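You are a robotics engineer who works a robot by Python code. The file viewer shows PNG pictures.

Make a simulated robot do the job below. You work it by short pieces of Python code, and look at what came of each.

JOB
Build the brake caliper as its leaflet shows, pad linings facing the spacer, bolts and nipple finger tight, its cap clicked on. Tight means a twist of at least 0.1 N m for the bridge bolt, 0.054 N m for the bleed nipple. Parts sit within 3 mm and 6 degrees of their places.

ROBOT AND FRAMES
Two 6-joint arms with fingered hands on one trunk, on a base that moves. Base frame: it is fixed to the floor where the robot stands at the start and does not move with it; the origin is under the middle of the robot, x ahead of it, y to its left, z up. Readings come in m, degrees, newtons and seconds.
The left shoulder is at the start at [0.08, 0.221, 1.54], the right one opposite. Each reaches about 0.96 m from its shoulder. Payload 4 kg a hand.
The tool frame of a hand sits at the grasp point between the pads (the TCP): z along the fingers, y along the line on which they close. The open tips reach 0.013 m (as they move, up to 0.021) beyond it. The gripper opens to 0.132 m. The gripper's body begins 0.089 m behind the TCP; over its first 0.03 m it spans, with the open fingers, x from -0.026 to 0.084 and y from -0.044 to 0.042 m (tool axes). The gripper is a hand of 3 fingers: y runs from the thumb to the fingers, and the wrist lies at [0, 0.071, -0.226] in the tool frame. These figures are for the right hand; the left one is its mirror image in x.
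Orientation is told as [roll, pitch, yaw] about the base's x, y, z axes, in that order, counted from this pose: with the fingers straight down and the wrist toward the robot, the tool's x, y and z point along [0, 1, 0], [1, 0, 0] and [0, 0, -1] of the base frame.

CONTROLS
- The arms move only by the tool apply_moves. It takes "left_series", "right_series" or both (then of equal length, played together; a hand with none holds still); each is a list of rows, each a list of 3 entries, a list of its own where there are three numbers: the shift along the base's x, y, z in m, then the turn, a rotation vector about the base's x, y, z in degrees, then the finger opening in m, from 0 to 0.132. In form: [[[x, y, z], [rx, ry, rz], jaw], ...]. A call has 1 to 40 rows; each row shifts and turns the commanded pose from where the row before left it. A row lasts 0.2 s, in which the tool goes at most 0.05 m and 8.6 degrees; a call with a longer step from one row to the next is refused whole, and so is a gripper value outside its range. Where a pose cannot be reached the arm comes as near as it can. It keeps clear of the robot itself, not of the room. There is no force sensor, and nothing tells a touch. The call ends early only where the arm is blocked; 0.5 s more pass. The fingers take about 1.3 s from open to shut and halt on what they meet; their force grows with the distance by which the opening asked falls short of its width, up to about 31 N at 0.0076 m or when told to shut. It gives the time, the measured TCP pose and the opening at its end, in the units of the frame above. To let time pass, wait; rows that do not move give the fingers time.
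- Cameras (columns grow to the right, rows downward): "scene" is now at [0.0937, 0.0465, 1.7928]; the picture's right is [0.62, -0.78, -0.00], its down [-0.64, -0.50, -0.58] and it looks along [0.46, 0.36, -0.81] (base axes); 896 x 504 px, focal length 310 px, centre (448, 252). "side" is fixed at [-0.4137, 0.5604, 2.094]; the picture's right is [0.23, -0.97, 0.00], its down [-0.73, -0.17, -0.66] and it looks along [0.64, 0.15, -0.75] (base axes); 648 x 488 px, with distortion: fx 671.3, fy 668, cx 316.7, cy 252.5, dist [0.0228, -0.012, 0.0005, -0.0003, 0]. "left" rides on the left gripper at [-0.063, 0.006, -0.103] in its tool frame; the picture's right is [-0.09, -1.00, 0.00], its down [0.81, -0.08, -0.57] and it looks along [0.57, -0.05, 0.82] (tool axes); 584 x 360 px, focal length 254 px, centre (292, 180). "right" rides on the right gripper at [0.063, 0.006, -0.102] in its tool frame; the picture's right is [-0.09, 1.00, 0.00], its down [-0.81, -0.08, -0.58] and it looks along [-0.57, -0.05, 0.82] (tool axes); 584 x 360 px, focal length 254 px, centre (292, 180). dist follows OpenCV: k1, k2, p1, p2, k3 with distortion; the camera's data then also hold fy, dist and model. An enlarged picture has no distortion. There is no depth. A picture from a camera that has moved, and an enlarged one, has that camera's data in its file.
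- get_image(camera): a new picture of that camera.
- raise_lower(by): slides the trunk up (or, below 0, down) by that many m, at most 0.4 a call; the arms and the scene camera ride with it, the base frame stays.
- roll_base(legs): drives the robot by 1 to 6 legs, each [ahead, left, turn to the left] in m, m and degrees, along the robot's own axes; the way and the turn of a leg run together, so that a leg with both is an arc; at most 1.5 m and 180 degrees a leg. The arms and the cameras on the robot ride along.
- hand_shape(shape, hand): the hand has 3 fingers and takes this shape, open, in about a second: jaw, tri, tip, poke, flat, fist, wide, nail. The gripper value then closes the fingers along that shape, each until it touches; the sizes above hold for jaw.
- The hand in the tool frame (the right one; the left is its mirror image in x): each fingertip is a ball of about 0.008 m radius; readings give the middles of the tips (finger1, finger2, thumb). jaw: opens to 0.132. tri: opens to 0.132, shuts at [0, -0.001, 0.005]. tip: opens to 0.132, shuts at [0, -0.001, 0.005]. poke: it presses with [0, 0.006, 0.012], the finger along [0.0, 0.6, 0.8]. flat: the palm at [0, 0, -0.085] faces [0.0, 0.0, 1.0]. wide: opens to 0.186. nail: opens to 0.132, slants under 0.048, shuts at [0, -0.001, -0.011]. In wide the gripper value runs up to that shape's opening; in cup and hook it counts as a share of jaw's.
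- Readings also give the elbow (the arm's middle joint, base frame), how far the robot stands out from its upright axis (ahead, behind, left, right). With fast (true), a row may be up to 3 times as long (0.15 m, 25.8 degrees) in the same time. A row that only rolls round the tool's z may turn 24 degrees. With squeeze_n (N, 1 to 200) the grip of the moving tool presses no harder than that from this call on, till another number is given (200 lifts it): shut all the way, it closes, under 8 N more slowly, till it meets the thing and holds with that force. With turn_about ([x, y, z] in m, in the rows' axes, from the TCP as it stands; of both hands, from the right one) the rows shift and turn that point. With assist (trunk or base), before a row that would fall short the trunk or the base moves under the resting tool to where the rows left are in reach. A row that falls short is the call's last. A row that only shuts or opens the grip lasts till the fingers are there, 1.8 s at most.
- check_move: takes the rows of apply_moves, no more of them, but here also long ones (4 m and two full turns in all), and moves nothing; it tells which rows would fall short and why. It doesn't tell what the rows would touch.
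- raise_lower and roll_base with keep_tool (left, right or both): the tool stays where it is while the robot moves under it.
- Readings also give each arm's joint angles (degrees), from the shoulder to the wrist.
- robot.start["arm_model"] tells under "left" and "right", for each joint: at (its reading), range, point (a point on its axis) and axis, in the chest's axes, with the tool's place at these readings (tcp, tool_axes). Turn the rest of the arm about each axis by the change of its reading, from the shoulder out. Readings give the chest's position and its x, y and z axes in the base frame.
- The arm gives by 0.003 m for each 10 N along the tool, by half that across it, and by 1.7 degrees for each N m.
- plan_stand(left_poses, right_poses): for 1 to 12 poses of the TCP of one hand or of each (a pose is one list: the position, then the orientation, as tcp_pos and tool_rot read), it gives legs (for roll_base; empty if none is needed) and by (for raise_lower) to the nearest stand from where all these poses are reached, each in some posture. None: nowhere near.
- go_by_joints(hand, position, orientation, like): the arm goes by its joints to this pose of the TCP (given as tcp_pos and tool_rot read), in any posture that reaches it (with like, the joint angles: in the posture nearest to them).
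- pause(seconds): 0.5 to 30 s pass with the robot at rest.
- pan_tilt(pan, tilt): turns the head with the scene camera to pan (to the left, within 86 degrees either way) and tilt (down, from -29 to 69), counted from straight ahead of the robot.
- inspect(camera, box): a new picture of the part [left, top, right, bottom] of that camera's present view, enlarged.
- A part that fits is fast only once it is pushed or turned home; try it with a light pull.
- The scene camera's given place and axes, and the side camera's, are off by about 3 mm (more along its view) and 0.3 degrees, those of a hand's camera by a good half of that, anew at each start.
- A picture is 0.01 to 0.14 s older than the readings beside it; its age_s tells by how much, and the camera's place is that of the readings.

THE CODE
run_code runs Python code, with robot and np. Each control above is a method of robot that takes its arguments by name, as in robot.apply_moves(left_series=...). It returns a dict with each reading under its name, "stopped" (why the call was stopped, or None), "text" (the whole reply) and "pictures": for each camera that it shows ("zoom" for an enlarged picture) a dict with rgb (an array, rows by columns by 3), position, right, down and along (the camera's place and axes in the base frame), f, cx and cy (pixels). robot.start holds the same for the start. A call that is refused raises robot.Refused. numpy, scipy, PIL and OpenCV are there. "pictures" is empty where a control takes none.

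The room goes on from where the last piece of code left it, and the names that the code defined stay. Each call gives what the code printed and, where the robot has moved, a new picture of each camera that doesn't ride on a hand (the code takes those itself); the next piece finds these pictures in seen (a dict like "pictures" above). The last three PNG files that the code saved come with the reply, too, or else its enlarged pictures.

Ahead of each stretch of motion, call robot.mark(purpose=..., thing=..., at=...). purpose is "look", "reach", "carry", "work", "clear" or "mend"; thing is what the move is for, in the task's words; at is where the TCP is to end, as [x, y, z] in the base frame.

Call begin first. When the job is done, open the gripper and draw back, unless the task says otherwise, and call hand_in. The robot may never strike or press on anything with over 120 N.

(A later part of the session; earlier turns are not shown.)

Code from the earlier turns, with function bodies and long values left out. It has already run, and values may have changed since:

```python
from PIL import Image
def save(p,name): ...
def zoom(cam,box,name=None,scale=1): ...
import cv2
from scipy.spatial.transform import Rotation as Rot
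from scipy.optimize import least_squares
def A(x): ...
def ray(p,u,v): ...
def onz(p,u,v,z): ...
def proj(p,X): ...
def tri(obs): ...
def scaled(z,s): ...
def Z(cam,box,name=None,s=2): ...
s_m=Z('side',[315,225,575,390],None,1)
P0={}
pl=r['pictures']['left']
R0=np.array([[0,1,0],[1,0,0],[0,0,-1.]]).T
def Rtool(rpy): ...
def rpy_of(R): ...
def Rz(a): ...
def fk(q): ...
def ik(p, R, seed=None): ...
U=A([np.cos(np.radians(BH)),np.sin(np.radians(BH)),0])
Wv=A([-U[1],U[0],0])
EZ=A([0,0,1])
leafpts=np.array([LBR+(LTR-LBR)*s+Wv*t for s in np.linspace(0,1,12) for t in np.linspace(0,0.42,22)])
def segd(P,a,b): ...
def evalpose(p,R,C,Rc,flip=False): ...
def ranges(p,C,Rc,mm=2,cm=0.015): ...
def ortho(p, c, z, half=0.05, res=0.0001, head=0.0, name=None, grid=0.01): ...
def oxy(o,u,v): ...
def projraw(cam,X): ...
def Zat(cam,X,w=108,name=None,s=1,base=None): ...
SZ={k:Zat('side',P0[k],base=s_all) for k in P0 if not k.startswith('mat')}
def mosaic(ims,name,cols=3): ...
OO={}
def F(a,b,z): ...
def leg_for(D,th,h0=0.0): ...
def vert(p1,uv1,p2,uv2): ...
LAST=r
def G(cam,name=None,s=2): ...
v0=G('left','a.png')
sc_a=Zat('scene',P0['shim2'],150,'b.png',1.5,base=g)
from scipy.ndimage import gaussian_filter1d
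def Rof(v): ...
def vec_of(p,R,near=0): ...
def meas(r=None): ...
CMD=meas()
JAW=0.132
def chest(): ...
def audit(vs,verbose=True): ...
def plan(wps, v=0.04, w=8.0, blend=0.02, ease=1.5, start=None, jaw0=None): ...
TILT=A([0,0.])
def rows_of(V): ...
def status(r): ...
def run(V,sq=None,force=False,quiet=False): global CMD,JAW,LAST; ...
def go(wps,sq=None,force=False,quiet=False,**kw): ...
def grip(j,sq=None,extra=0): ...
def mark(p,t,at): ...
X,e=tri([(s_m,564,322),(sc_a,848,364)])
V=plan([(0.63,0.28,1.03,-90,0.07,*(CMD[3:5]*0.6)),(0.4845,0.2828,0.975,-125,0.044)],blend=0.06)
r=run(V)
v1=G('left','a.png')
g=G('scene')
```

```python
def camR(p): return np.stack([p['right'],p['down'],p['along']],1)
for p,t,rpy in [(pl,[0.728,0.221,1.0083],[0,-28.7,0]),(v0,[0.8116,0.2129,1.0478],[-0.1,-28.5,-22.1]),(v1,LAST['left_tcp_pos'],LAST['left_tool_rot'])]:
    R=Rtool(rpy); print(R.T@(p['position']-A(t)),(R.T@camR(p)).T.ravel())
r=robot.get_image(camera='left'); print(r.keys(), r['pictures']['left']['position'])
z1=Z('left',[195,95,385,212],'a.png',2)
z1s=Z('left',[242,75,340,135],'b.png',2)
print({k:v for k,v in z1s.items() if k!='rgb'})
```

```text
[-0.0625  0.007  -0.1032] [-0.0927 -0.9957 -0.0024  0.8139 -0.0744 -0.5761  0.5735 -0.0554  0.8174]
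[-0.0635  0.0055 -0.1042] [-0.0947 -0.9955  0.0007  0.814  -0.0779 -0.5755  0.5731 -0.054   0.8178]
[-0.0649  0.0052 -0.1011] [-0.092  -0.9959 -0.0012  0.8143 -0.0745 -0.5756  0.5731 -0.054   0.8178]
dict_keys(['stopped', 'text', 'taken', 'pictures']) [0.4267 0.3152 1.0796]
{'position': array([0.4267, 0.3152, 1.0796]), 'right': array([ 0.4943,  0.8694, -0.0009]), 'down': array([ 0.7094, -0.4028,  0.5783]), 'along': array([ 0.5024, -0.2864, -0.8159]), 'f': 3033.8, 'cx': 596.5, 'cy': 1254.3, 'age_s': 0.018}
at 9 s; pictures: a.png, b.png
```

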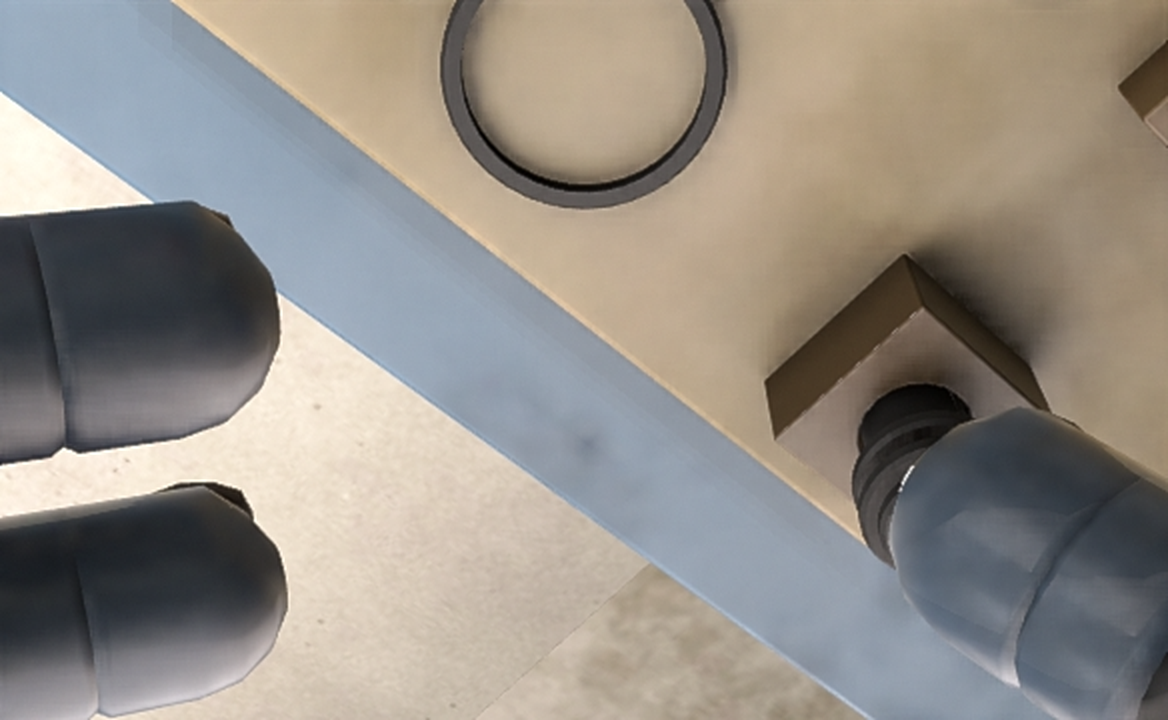

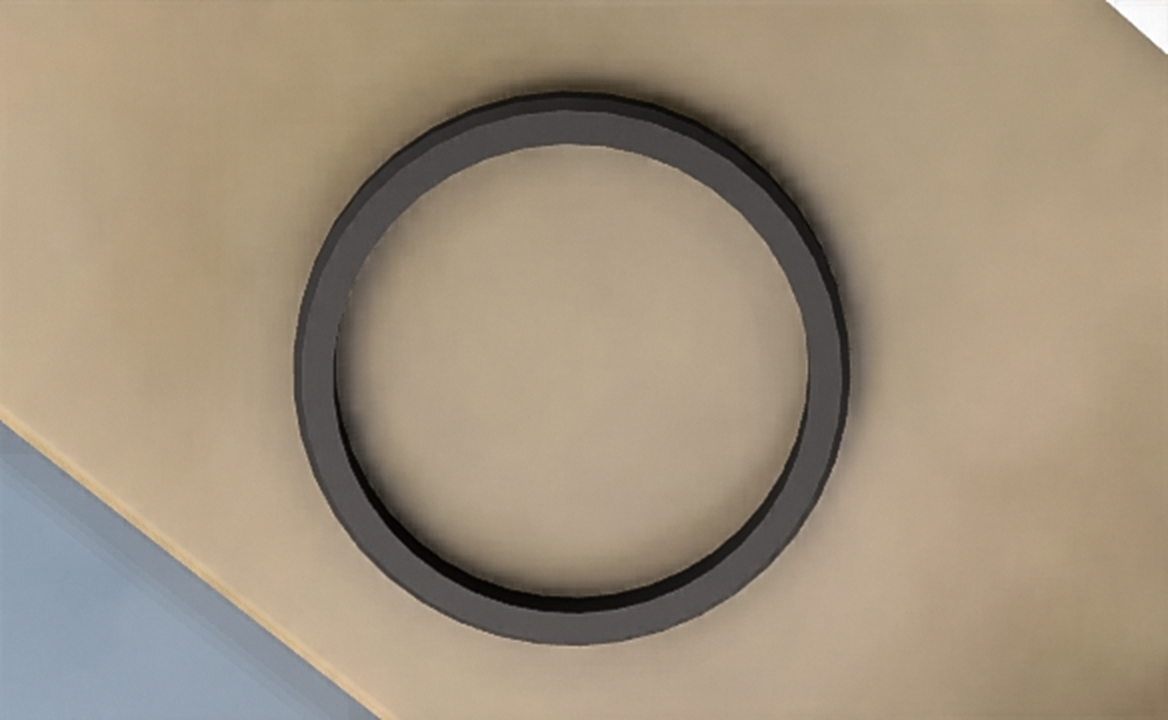

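```python
from scipy.ndimage import map_coordinates, gaussian_filter
TC=A([-0.0632,0.0060,-0.1030])
RC=np.array([[-0.0931,-0.9957,-0.001],[0.8141,-0.0756,-0.5757],[0.5732,-0.0545,0.8177]]).T; u_,_,v_=np.linalg.svd(RC); RC=u_@v_
def toolpose(p):
    R=camR(p)@RC.T; u_,_,v_=np.linalg.svd(R); R=u_@v_
    return A(p['position'])-R@TC,R
def tv(p): 
    t,R=toolpose(p); return vec_of(t,R,CMD[5])
print(tv(v1),CMD, tv(v0))
def basis(n):
    n=A(n)/np.linalg.norm(n); a=np.cross([0,1,0],n) if abs(n[1])<0.9 else np.cross(n,[1,0,0]); a/=np.linalg.norm(a); return a,np.cross(n,a),n
def circ(c,r,n=(0,0,1),N=90,ang=None):
    a,b,_=basis(n); t=np.linspace(0,2*np.pi,N,endpoint=False) if ang is None else np.radians(ang)
    return A(c)+r*(np.cos(t)[:,None]*a+np.sin(t)[:,None]*b)
def edges(p,c,r,n=(0,0,1),win=0.0007,N=90,ang=None,pol=0,sig=1.0,ming=2.0):
    X=circ(c,r,n,N,ang); X2=circ(c,r+1e-4,n,N,ang); u=proj(p,X); d=(proj(p,X2)-u)/1e-4
    im=gaussian_filter(p['rgb'].astype(float),(sig,sig,0)); H,W=im.shape[:2]; out=[]
    for ui,di in zip(u,d):
        L=np.linalg.norm(di); k=max(win*L,3); s=np.arange(-k,k+.01,0.5); pts=ui+s[:,None]*di/L
        if pts.min()<1 or pts[:,0].max()>W-2 or pts[:,1].max()>H-2: continue
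        pr=np.stack([map_coordinates(im[...,ch],[pts[:,1],pts[:,0]],order=1) for ch in range(3)],1); g=np.gradient(pr,0.5,axis=0)
        m=np.linalg.norm(g,axis=1)/1.73
        if pol: m=m*(np.sign(g.sum(1))==pol)
        j=m.argmax()
        if j==0 or j==len(m)-1 or m[j]<ming: continue
        den=m[j-1]-2*m[j]+m[j+1]; off=0.5*(m[j-1]-m[j+1])/den if den<0 else 0
        out.append(ui+(s[j]+0.5*off)*di/L)
    return np.array(out).reshape(-1,2)
def rays(p,uv):
    d=A(p['along'])+np.outer((uv[:,0]-p['cx'])/p['f'],p['right'])+np.outer((uv[:,1]-p['cy'])/p['f'],p['down']); return A(p['position']),d
def cres(p,uv,c,r,n=(0,0,1)):
    o,d=rays(p,uv); n=A(n)/np.linalg.norm(n); t=((A(c)-o)@n)/(d@n); return np.linalg.norm(o+d*t[:,None]-c,axis=1)-r
def fitc(p,c,r,n=(0,0,1),fixr=False,wins=(0.0012,0.0006,0.0004),**kw):
    # centre in the plane of c, radius free (or, fixr, height free)
    c=A(c)
    for w in wins:
        uv=edges(p,c,r,n,win=w,**kw)
        if fixr:
            s=least_squares(lambda x:cres(p,uv,x,r,n)*1e3,c,loss='cauchy',f_scale=0.08,x_scale=1e-3); c=s.x
        else:
            s=least_squares(lambda x:cres(p,uv,[x[0],x[1],c[2]],x[2],n)*1e3,[c[0],c[1],r],loss='cauchy',f_scale=0.08,x_scale=1e-3); c=A([s.x[0],s.x[1],c[2]]); r=s.x[2]
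    ok=np.abs(s.fun)<0.15
    return dict(c=c,r=r,uv=uv[ok],n=int(ok.sum()),N=len(uv),sd=float(np.std(s.fun[ok])),p=p)
def show(p,name,circles=(),pts=(),lines=(),s=1):
    im=p['rgb'].copy()
    for k,cc in enumerate(circles):
        u=proj(p,circ(*cc)); col=[(0,255,0),(255,255,0),(0,255,255),(255,0,255)][k%4]
        for x in u: cv2.circle(im,(int(round(x[0]*8)),int(round(x[1]*8))),8,col,-1,cv2.LINE_AA,3)
    for x in pts:
        x=proj(p,x) if len(x)==3 else x
        cv2.drawMarker(im,(int(round(x[0])),int(round(x[1]))),(255,0,255),cv2.MARKER_CROSS,10,1)
    for L in lines:
        u=proj(p,np.array(L)); cv2.polylines(im,[np.round(u*8).astype(np.int32)],False,(0,255,0),1,cv2.LINE_AA,3)
    if name: Image.fromarray(im).save(name)
    return im
def pf(f,nm=''): print(nm,f['c'],'r %.2f mm'%(f['r']*1e3),f['n'],f['N'],'sd %.3f'%f['sd'])
c=onz(z1s,571,377,0.899); print(c)
for z in (0.897,0.899):
  f=fitc(z1s,onz(z1s,571,377,z),0.0145,sig=2,ming=1); pf(f)
fo=fitc(z1s,f['c'],0.0165,sig=2,ming=1); pf(fo)
f2=fitc(SZ['seal2'],[0.4833,0.2827,0.899],0.0165); pf(f2,'side')
show(z1s,'a.png',[(f['c'],f['r']),(fo['c'],fo['r'])]);
```

```text
[   0.4821    0.2836    0.9768   -0.1819   -0.1032 -124.9651] [   0.4845    0.2828    0.975     0.        0.     -125.    ] [  0.8106   0.213    1.0486 -10.8571 -26.4579 -22.0348]
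[0.4805 0.2826 0.899 ]
 [0.4818 0.2819 0.897 ] r 14.62 mm 83 88 sd 0.029
 [0.4812 0.2823 0.899 ] r 14.46 mm 83 88 sd 0.028
 [0.4814 0.2822 0.899 ] r 16.55 mm 67 85 sd 0.055
side [0.4827 0.2829 0.899 ] r 16.21 mm 32 59 sd 0.077
at 9 s; pictures: a.png
```

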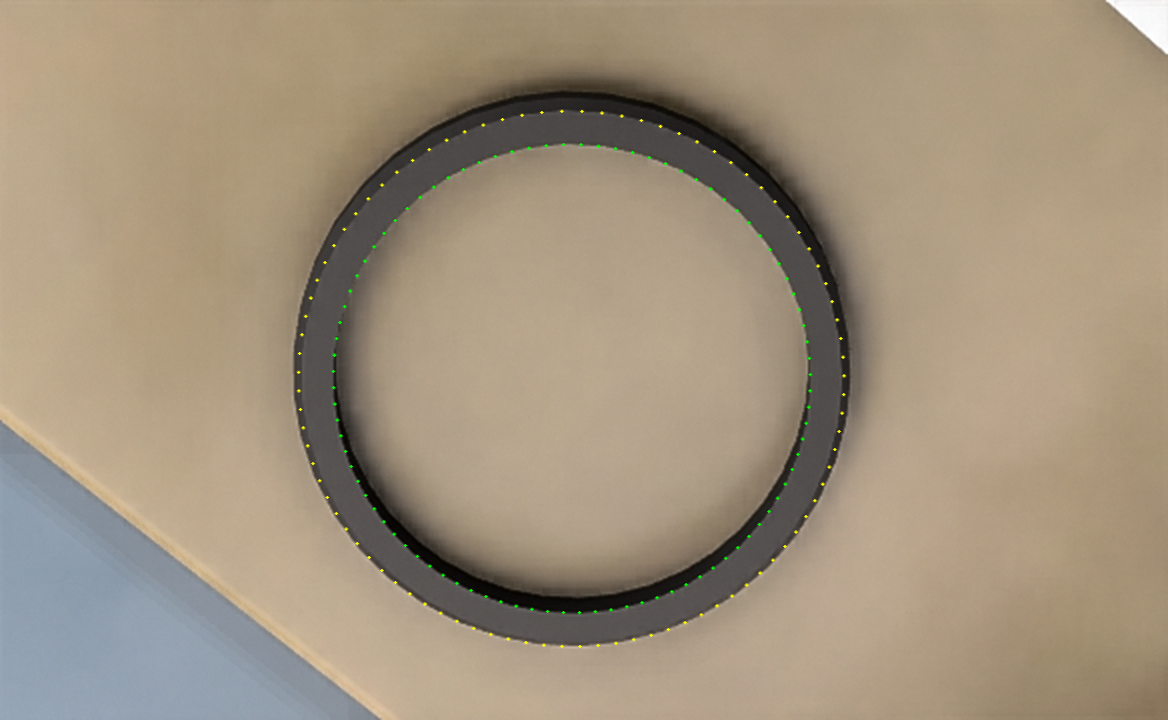

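```python
def Zh(X,w=100,name=None,base=None): 
    return Zat('left',X,w,name,1,base)
cal=[]
c1_shim=Z('left',[342,0,440,60],None,1); c1_sp=Z('left',[405,140,503,200],None,1)
c1_seal=z1s; T1=(CMD.copy(),meas(),tv(v1))
off=tv(v1)-CMD
go([(0.4815-off[0],0.2823-off[1],0.918,-125,0.044)])
v2=G('left','a.png'); print(tv(v2), (tv(v2)-CMD)*[1e3,1e3,1e3,1,1,1])
z2=Zh([0.4814,0.2822,0.899],130,None,v2)
f=fitc(z2,[0.4812,0.2823,0.899],0.0145,wins=(0.002,0.001,0.0005)); pf(f)
show(z2,'b.png',[(f['c'],f['r'])]);
```

```text
t 9.8 stop None | tcp [0.4815 0.2823 0.9195] tilt [-0.14 -0.02] yaw -124.9 | meas-cmd mm [-2.4  0.8  1.5] [-0.14 -0.02  0.1 ] | open 0.0433 trunk 1.5787
[   0.4805    0.2825    0.9192   -0.1461    0.0087 -124.9276] [-3.3481  0.9439  1.1717 -0.1461  0.0087  0.0724]
 [0.4797 0.2832 0.899 ] r 14.70 mm 26 46 sd 0.085
at 10 s; pictures: scene, side, a.png, b.png
```

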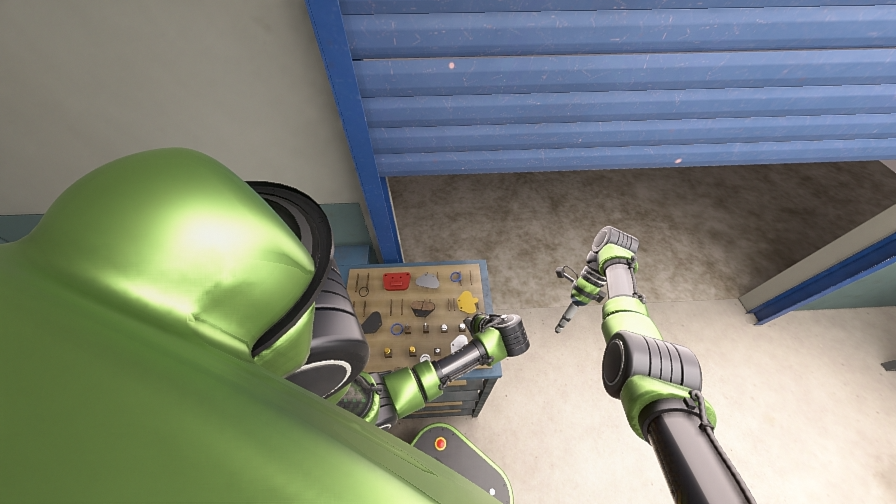

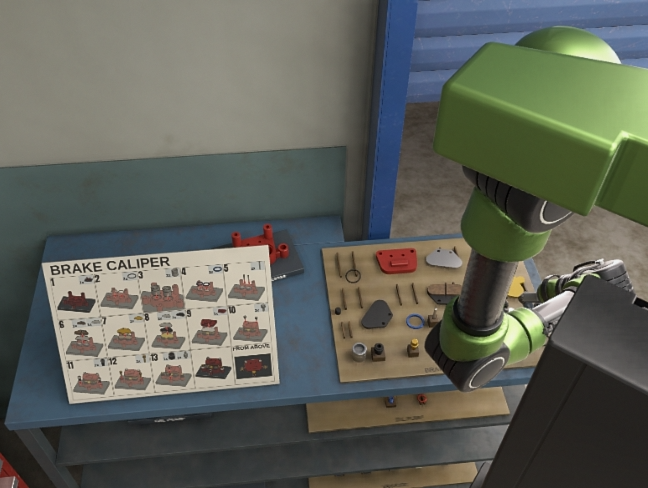

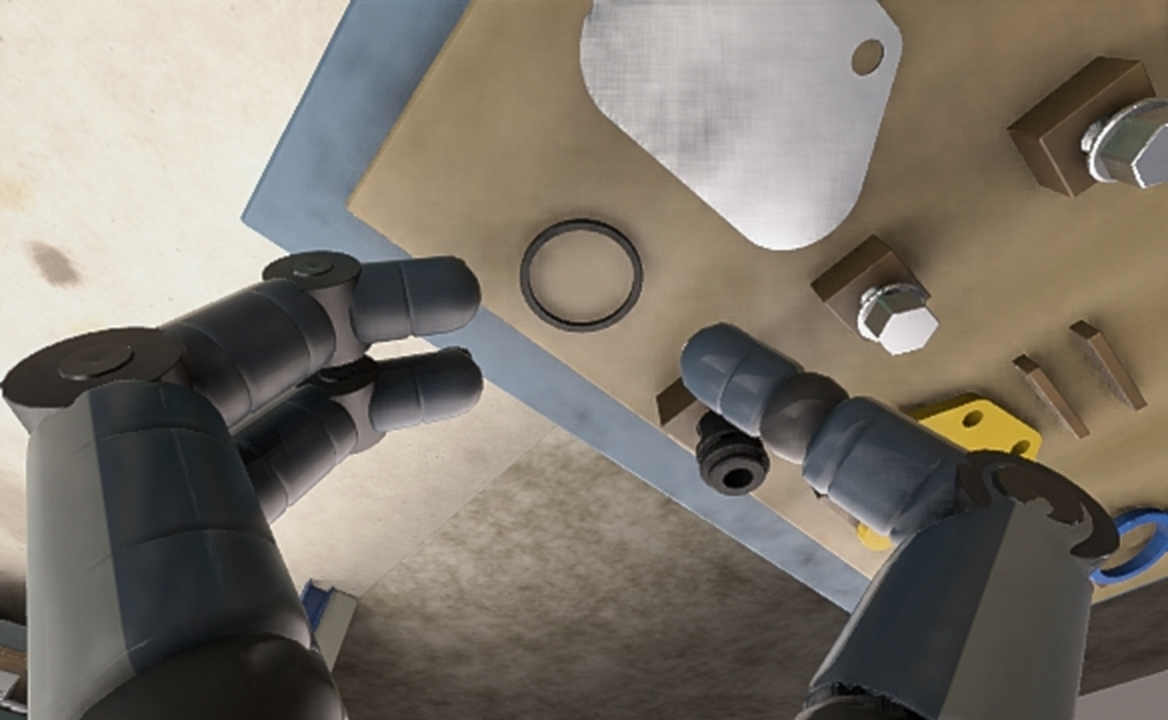

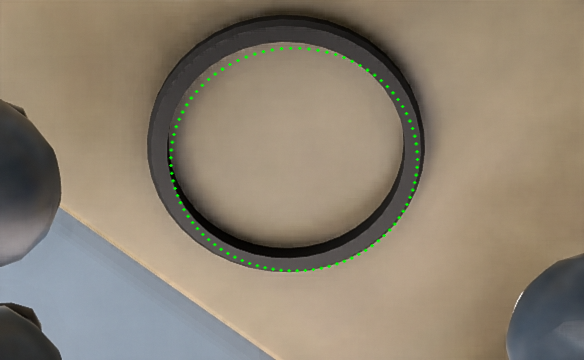

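```python
def coarse(p,c,rs,n=(0,0,1),span=0.004,step=0.00025,ang=None,sig=1.5,cap=6):
    im=gaussian_filter(p['rgb'].astype(float),(sig,sig,0)); im=np.log(im+12)*100
    gy,gx=np.gradient(im,axis=(0,1)); a,b,_=basis(n); best=(-1,None); g=np.arange(-span,span+1e-9,step)
    X=np.concatenate([circ(c,r,n,72,ang) for r in rs]); X2=np.concatenate([circ(c,r+1e-4,n,72,ang) for r in rs])
    d=proj(p,X2)-proj(p,X); d/=np.linalg.norm(d,axis=1)[:,None]
    D=g[:,None,None]*a+g[None,:,None]*b; u=proj(p,X[None,None]+D[:,:,None,:]); H,W=im.shape[:2]
    ins=(u[...,0]>0)&(u[...,0]<W-1)&(u[...,1]>0)&(u[...,1]<H-1)
    ui=np.clip(np.round(u[...,0]).astype(int),0,W-1); vi=np.clip(np.round(u[...,1]).astype(int),0,H-1)
    s=np.minimum(np.linalg.norm(gx[vi,ui]*d[:,0,None]+gy[vi,ui]*d[:,1,None],axis=-1),cap)*ins
    s=s.sum(-1); i,j=np.unravel_index(s.argmax(),s.shape); return A(c)+D[i,j]
c=coarse(z2,[0.4812,0.2823,0.899],[0.0144,0.0165]); f2=fitc(z2,c,0.0144,wins=(0.0006,0.0004)); pf(f2)
f1=fitc(z1s,[0.4812,0.2823,0.899],0.01446,sig=2,ming=1); pf(f1)
show(z2,'b.png',[(f2['c'],f2['r'])]);
def joint(fs,c,r,n=(0,0,1)):
    s=least_squares(lambda x:np.concatenate([cres(f['p'],f['uv'],x[:3],x[3],n) for f in fs])*1e3,np.r_[c,r],x_scale=1e-3)
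    return s.x,np.std(s.fun)
print(joint([f1,f2],f1['c'],f1['r']))
for rr in (0.0143,0.0144,0.0145,0.0146):
  o=[]
  for f in (f1,f2):
    s=least_squares(lambda x:cres(f['p'],f['uv'],x,rr)*1e3,f['c'],x_scale=1e-3); o.append(s.x)
  print(rr,o)
```

```text
[0.4781 0.283  0.899 ] r 14.11 mm 84 88 sd 0.025
 [0.4812 0.2823 0.899 ] r 14.46 mm 83 88 sd 0.028
(array([0.4869, 0.2783, 0.8791, 0.0162]), np.float64(0.36291540659442206))
0.0143 [array([0.4806, 0.2827, 0.901 ]), array([0.4788, 0.2826, 0.8973])]
0.0144 [array([0.4809, 0.2824, 0.8998]), array([0.4792, 0.2823, 0.8964])]
0.0145 [array([0.4813, 0.2822, 0.8985]), array([0.4795, 0.2821, 0.8956])]
0.0146 [array([0.4817, 0.282 , 0.8973]), array([0.4799, 0.2819, 0.8947])]
at 10 s; pictures: b.png
```

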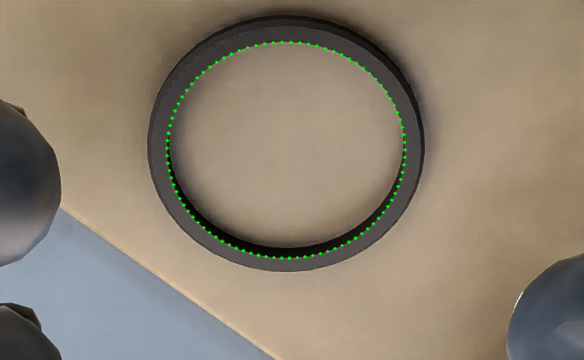

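```python
ZM=0.895
hs=[oxy(OO['shim2'],697-550,255),oxy(OO['shim2'],751-550,384)]
def onplane(p,X,z): return onz(p,*proj(p,X),z)
res={}
for nm,ph,ps in [('side',SZ['shim2'],SZ['seal2']),('scene',sc_a,sc_a)]:
    H=[]
    for h in hs:
        c=onplane(SZ['shim2'],h,ZM+0.001); c=coarse(ph,c,[0.0035],span=0.003,sig=1); f=fitc(ph,c,0.0035,wins=(0.0008,0.0006),N=40); pf(f,nm); H.append(f['c'])
    c=onplane(SZ['seal2'],[0.4827,0.2829,0.899],ZM+0.001); c=coarse(ps,c,[0.0144,0.0168],span=0.003,sig=1)
    fi=fitc(ps,c,0.0143,wins=(0.0008,0.0006),pol=-1); fo=fitc(ps,c,0.017,wins=(0.0008,0.0006),pol=1); pf(fi);pf(fo)
    print(nm,'holes',np.linalg.norm(H[0]-H[1]),'seal-hole',np.linalg.norm(H[0]-fo['c']))
c2_shim=Z('left',[385,0,483,60],None,1)
for nm,ph,ps,uv in [('v1',c1_shim,z1s,(783/2,42/2)),('v2',c2_shim,z2,(867/2,57/2))]:
    pv=v1 if nm=='v1' else v2
    c=onz(pv,*uv,ZM+0.001); c=coarse(ph,c,[0.0035],span=0.002); f=fitc(ph,c,0.0035,wins=(0.0006,0.0004),N=60); pf(f,nm)
    f0=f1 if nm=='v1' else f2
    c=onplane(ps,f0['c'],ZM+0.002); fi=fitc(ps,c,0.0146,wins=(0.0006,0.0004),sig=1.5,ming=1); pf(fi)
    print(nm,'seal-hole',np.linalg.norm((f['c']-fi['c'])[:2]),'cam z',pv['position'][2])
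```

```text
side [0.4686 0.3658 0.896 ] r 3.55 mm 40 40 sd 0.038
side [0.4428 0.355  0.896 ] r 3.57 mm 40 40 sd 0.046
 [0.484  0.2827 0.896 ] r 15.12 mm 20 59 sd 0.077
 [0.4838 0.2821 0.896 ] r 17.40 mm 43 77 sd 0.073
side holes 0.02792564056441608 seal-hole 0.08501853947829528
scene [0.4694 0.3671 0.896 ] r 3.54 mm 40 40 sd 0.048
scene [0.4439 0.3564 0.896 ] r 3.48 mm 40 40 sd 0.056
 [0.4856 0.2837 0.896 ] r 14.80 mm 66 90 sd 0.074
 [0.4857 0.2836 0.896 ] r 17.84 mm 81 90 sd 0.072
scene holes 0.027751901482582355 seal-hole 0.0850766837781264
v1 [0.4663 0.3626 0.896 ] r 3.42 mm 60 60 sd 0.012
 [0.4818 0.2819 0.897 ] r 14.62 mm 84 89 sd 0.027
v1 seal-hole 0.08217992515695045 cam z 1.0796
v2 [0.4637 0.3616 0.896 ] r 3.36 mm 60 60 sd 0.010
 [0.4789 0.2825 0.897 ] r 14.33 mm 83 86 sd 0.027
v2 seal-hole 0.0805440036750068 cam z 1.0221
at 10 s; pictures: 082_zoom.png
```

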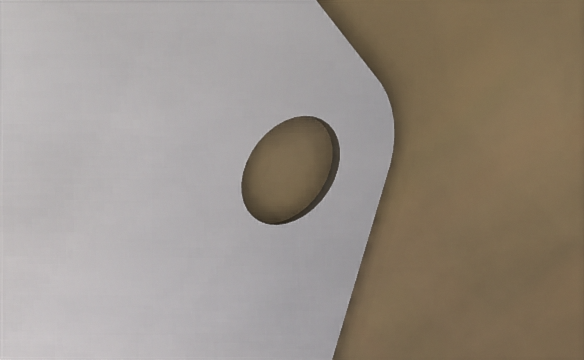

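```python
def intool(p):
    q=dict(p); q['position']=TC.copy(); q['right'],q['down'],q['along']=RC[:,0].copy(),RC[:,1].copy(),RC[:,2].copy(); return q
def sph(p,c,r=0.008):
    o=A(p['position']); d=A(c)-o; L=np.linalg.norm(d); n=d/L
    return (o+n*(L-r*r/L), r*np.sqrt(1-r*r/L/L), n)
tipsN=A(LAST['left_fingertips']); print(tipsN)
zf=Z('left',[130,115,280,215],None,2); zt=Z('left',[310,140,440,220],None,2)
show(intool(zf),'a.png',[sph(intool(zf),t) for t in tipsN[:2]],pts=list(tipsN[:2]))
show(intool(zt),'b.png',[sph(intool(zt),t) for t in tipsN[2:]],pts=list(tipsN[2:]));
```

```text
[[-0.0114  0.0299 -0.0108]
 [ 0.012   0.0289 -0.0107]
 [ 0.0001 -0.031  -0.0118]]
at 10 s; pictures: a.png, b.png
```

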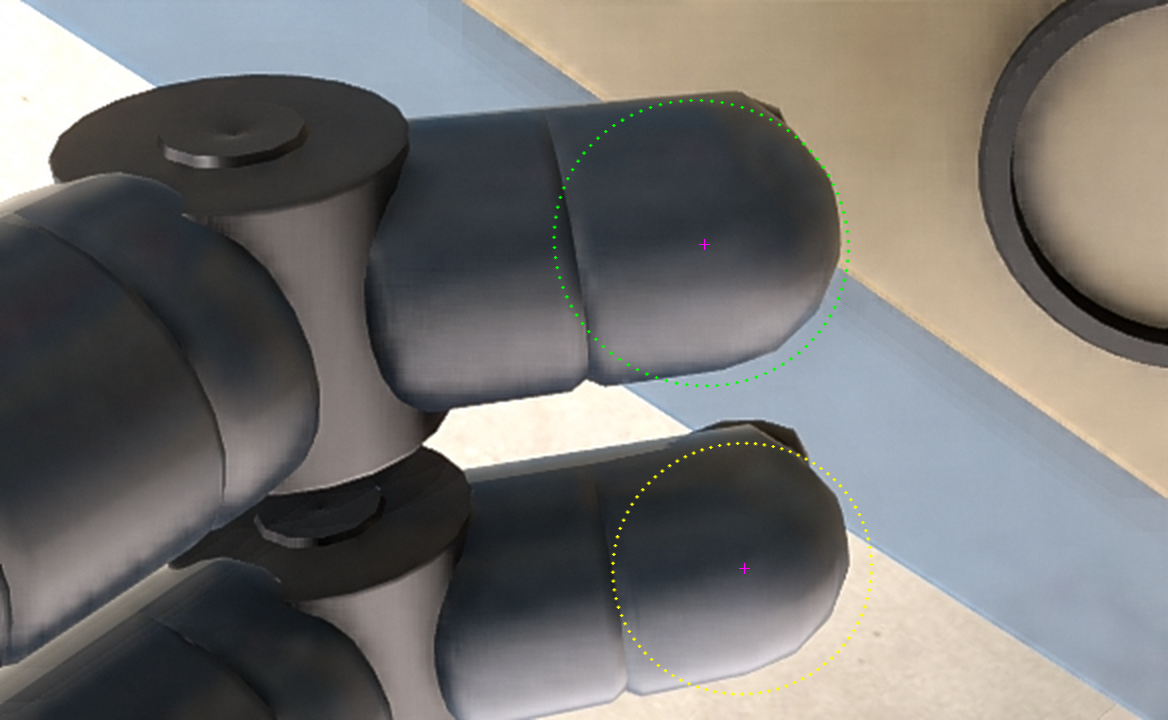

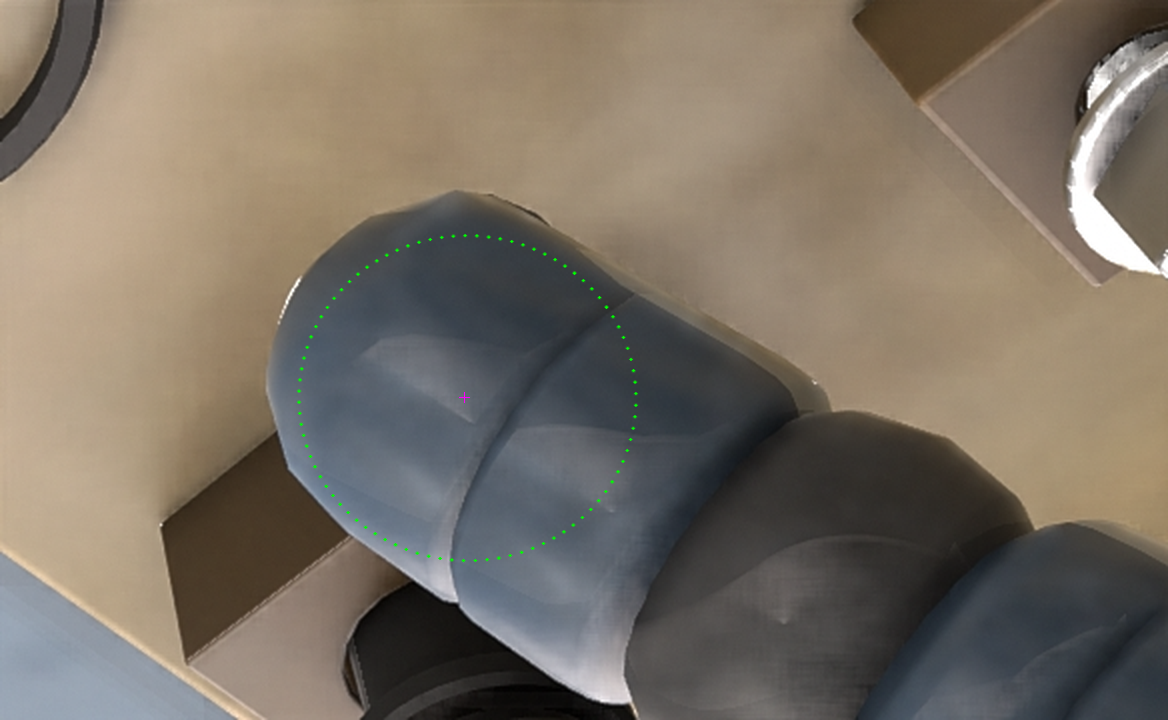

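```python
def ring_in_tool(r0,guess,w=130,name=None,rs=None,n=(0,0,1),span=0.004,**kw):
    b=G('left'); bt=intool(b); z=intool(Zat('left',guess,w,None,1,bt))
    c=coarse(z,guess,rs or [r0],n,span=span); f=fitc(z,c,r0,n,wins=(0.0007,0.0004),**kw); f=fitc(z,onz(z,*proj(z,f['c']),TC[2]+(f['c'][2]-TC[2])*r0/f['r']),r0,n,fixr=True,wins=(0.0004,),**kw)
    if name: show(scaled(z,2),name,[(f['c'],r0,n)])
    return f
RS=0.01516
t,R=toolpose(v2); f=fitc(z2,onplane(z2,f2['c'],0.8895),RS,fixr=True,wins=(0.0005,0.0004)); pf(f); ct=R.T@(f['c']-t); print('in tool',ct)
d=R@A([ct[0]-0.001,ct[1]-0.0002,0])
go([(CMD[0]+d[0],CMD[1]+d[1],CMD[2]-0.015,-125),(CMD[0]+d[0],CMD[1]+d[1],CMD[2]-0.031,-125)],v=0.012,blend=0.01)
f=ring_in_tool(RS,[0.001,0,ct[2]-0.031],170,'a.png',[RS,0.0174]); pf(f); print(LAST['left_fingertips'])
```

```text
[0.482  0.2807 0.8898] r 15.16 mm 84 87 sd 0.028
in tool [0.0022 0.0006 0.0294]
t 11.1 stop None | tcp [0.483  0.2796 0.8892] tilt [-0.14 -0.02] yaw -124.9 | meas-cmd mm [-1.6 -0.9  2.2] [-0.14 -0.02  0.1 ] | open 0.0433 trunk 1.5787
 [ 0.0008 -0.0002 -0.0018] r 15.16 mm 85 88 sd 0.029
[[-0.0114, 0.0299, -0.0108], [0.012, 0.0289, -0.0107], [0.0001, -0.031, -0.0118]]
at 11 s; pictures: scene, side, a.png
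```

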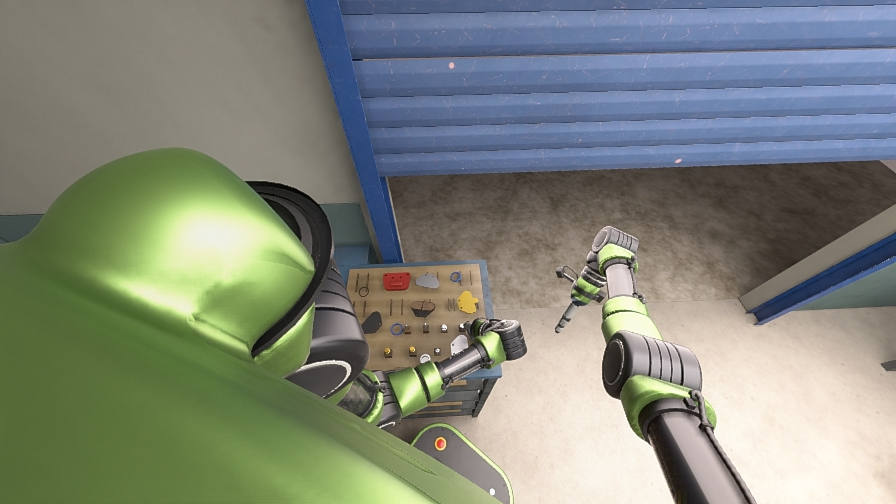

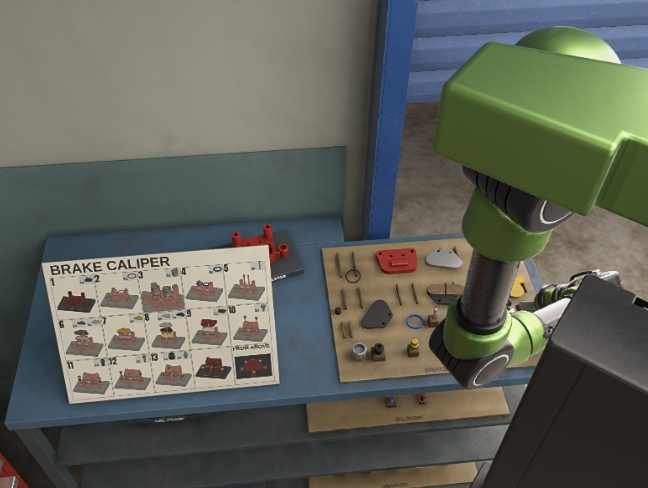

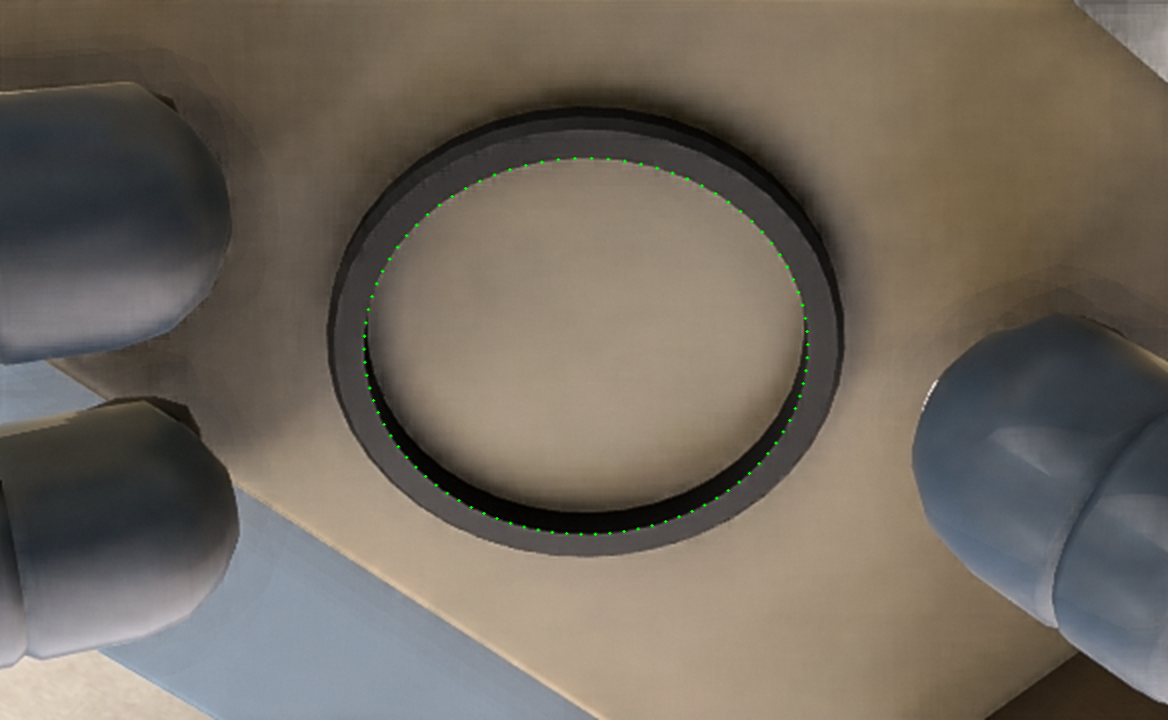

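```python
go([(CMD[0],CMD[1],CMD[2]-0.0035,-125,0.039)],v=0.004)
f=ring_in_tool(RS,[0.001,0,-0.0045],170,'a.png',[RS,0.0174]); pf(f); print(LAST['left_fingertips'])
```

```text
t 11.9 stop None | tcp [0.4821 0.2804 0.8864] tilt [-0.14 -0.02] yaw -124.9 | meas-cmd mm [-2.5 -0.1  2.9] [-0.14 -0.02  0.1 ] | open 0.0389 trunk 1.5787
 [ 0.001   0.0002 -0.0048] r 15.16 mm 85 87 sd 0.031
[[-0.0119, 0.0273, -0.011], [0.0121, 0.0264, -0.0114], [0.0002, -0.0268, -0.0127]]
at 12 s; pictures: scene, side, a.png
```

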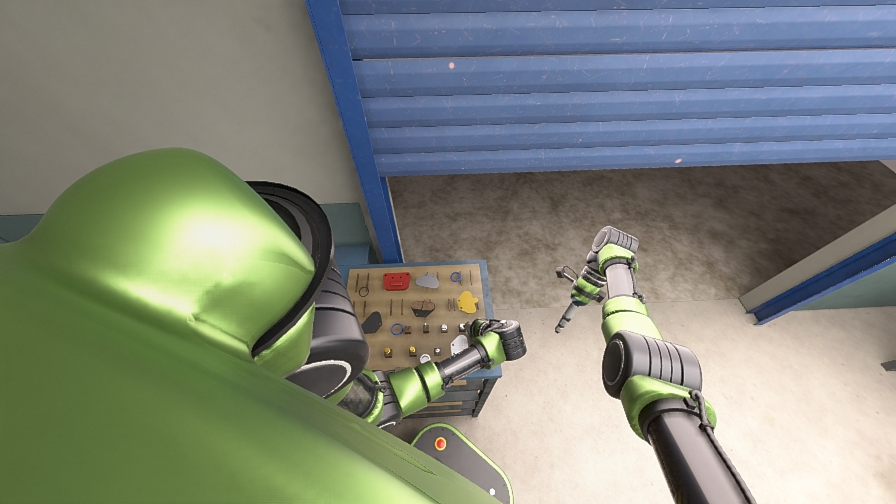

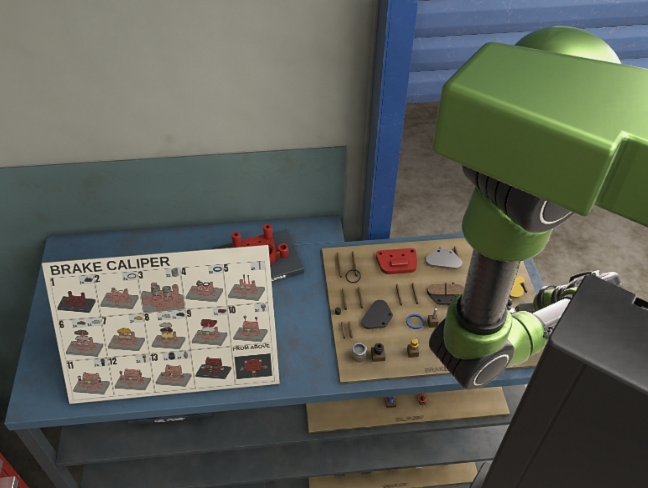

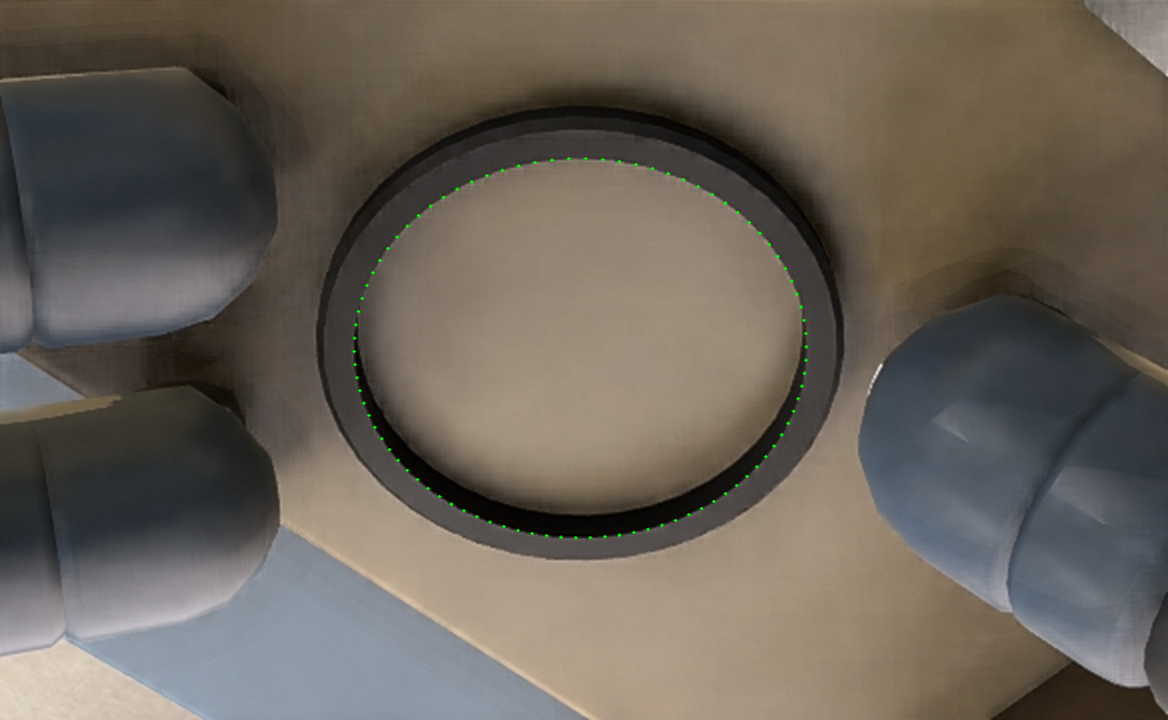

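```python
ZMAT_CMD=CMD[2]; print('cmd at touch',CMD)
grip(0.0,sq=5); print(LAST['left_fingertips'])
Zat('left',[0.001,0,-0.0045],170,'a.png',2,intool(G('left')))
mark('carry','piston seal',F(-0.031,0.021,0.94))
go([(CMD[0],CMD[1],CMD[2]+0.024,-125)],v=0.008,ease=0); print(LAST['left_fingertips'])
Zat('left',[0.001,0,-0.0045],170,'b.png',2,intool(G('left')));
```

```text
cmd at touch [   0.4846    0.2805    0.8835    0.        0.     -125.    ]
t 13.4 stop None | tcp [0.4826 0.28   0.8871] tilt [-0.11 -0.16] yaw -124.9 | meas-cmd mm [-2.  -0.5  3.6] [-0.11 -0.16  0.1 ] | open 0.0221 trunk 1.5787
[[-0.0122, 0.0188, -0.0102], [0.0116, 0.0199, -0.0097], [-0.0001, -0.0196, -0.0113]]
t 14.5 stop None | tcp [0.4825 0.281  0.91  ] tilt [-0.2  -0.11] yaw -124.9 | meas-cmd mm [-2.1  0.5  2.5] [-0.2  -0.11  0.1 ] | open 0.0223 trunk 1.5787
[[-0.0122, 0.0188, -0.0102], [0.0116, 0.0199, -0.0097], [-0.0001, -0.0196, -0.0113]]
at 15 s; pictures: scene, side, a.png, b.png
```

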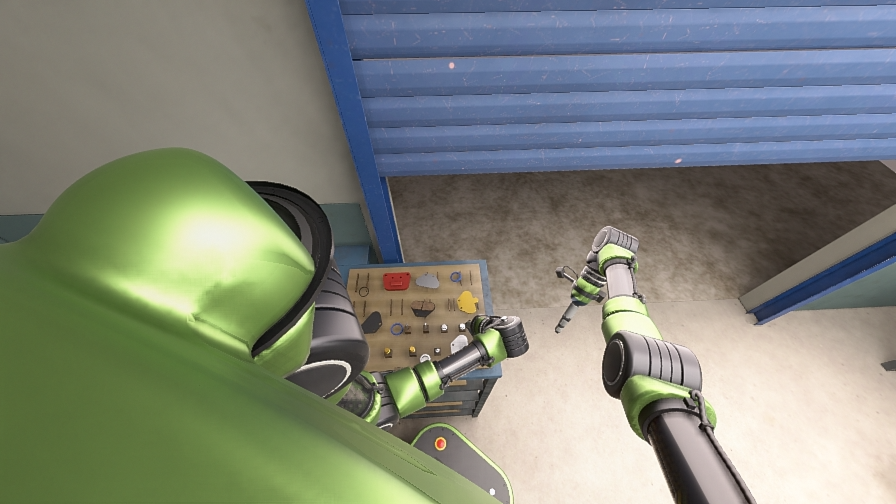

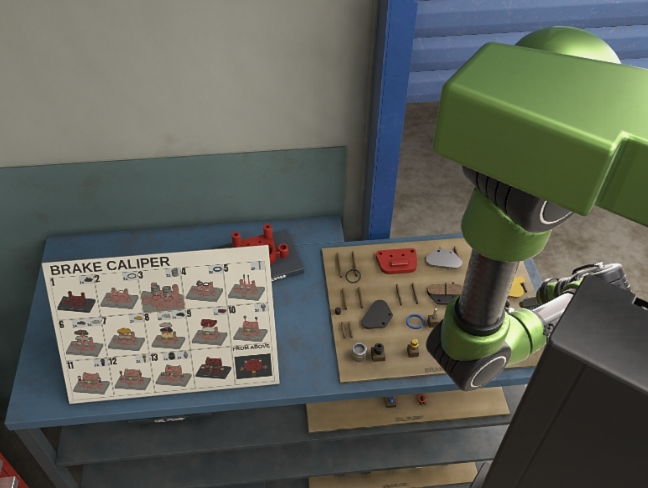

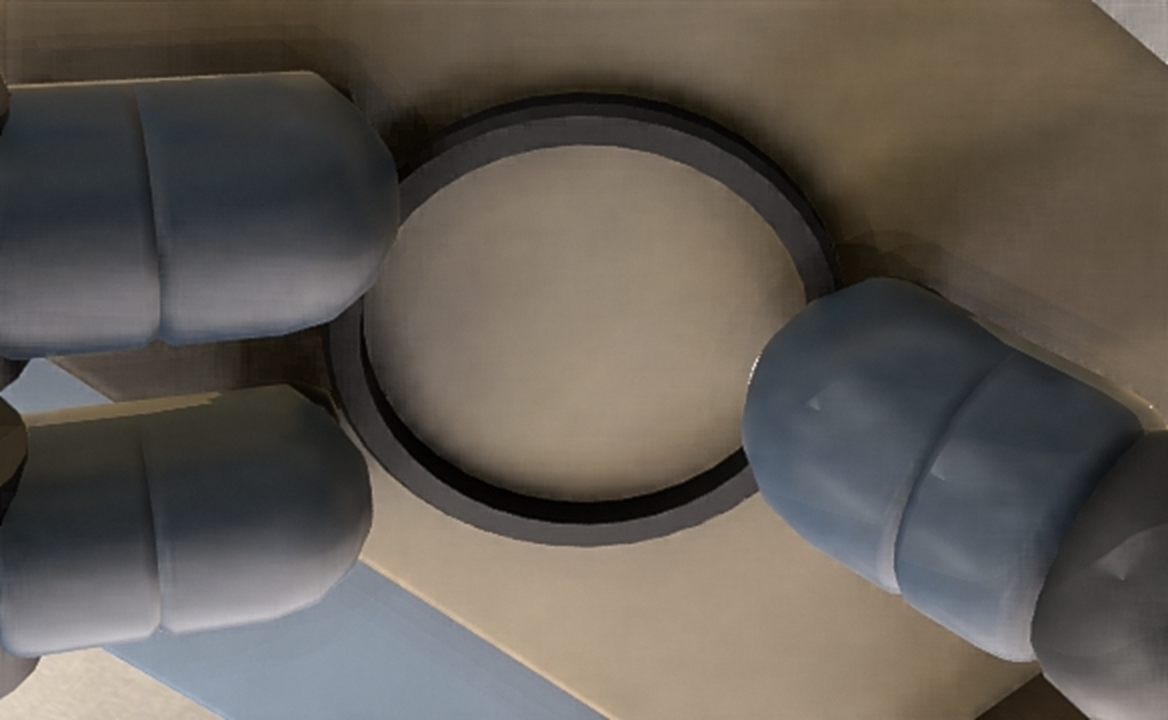

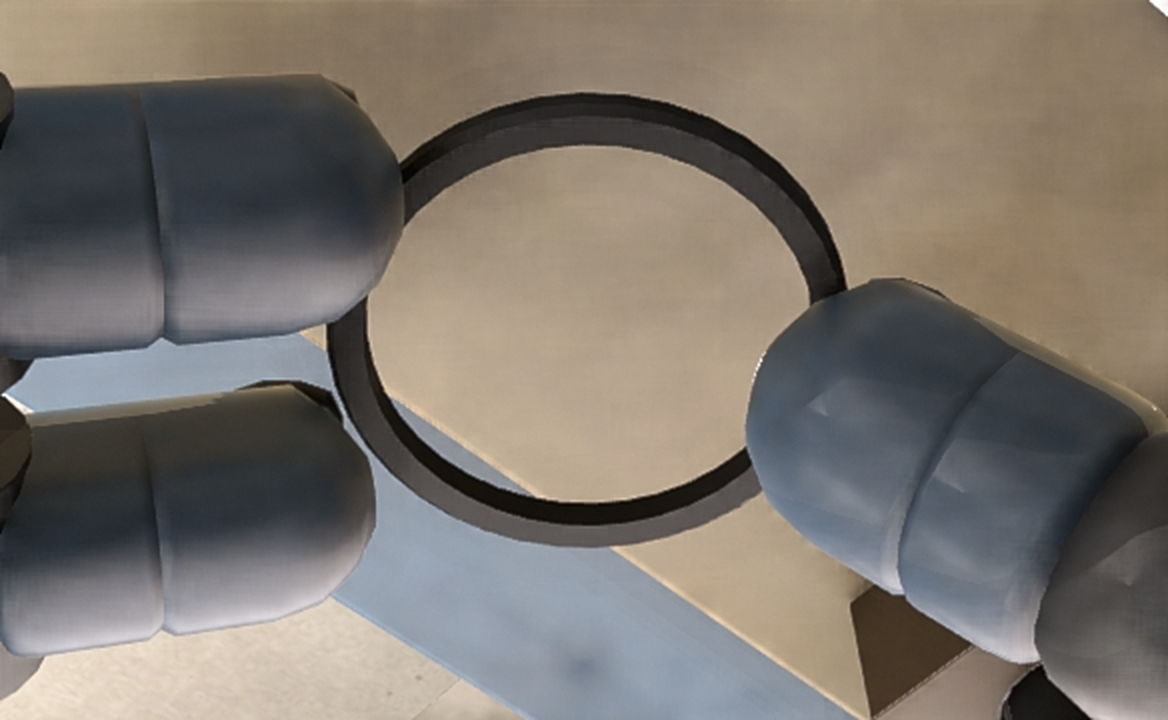

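```python
def UW(u,w,z): return U*u+Wv*w+EZ*z
bL=F(-0.032,0.021,0.985)
V=plan([(CMD[0],CMD[1],0.985,-125),(*UW(0.72,0.45,1.0),-85),(*bL,-60)],blend=0.08,v=0.045)
print(len(V),audit(V)); run(V)
v3=G('left','a.png'); print(tv(v3),LAST['left_joint angles'])
Z('side',[180,150,400,316],'b.png',1.5);
```

```text
18 {'joint': (14.592, 2), 'elbow': (56.308, 17), 'leaf': (0.085, 17), 'camleaf': (0.066, 15), 'post': (0.076, 13), 'wall': (0.079, 17)}
t 18.7 stop None | tcp [0.53   0.9438 0.9883] tilt [-0.05  0.09] yaw -60.1 | meas-cmd mm [-1.9 -1.   3.3] [-0.05  0.09 -0.1 ] | open 0.0221 trunk 1.5783
[  0.5304   0.9435   0.9868  -0.0312  -0.0727 -60.0341] [72.5, 28.2, 0.0, 59.7, -38.4, -75.2, -104.6]
at 19 s; pictures: scene, side, a.png, b.png
```

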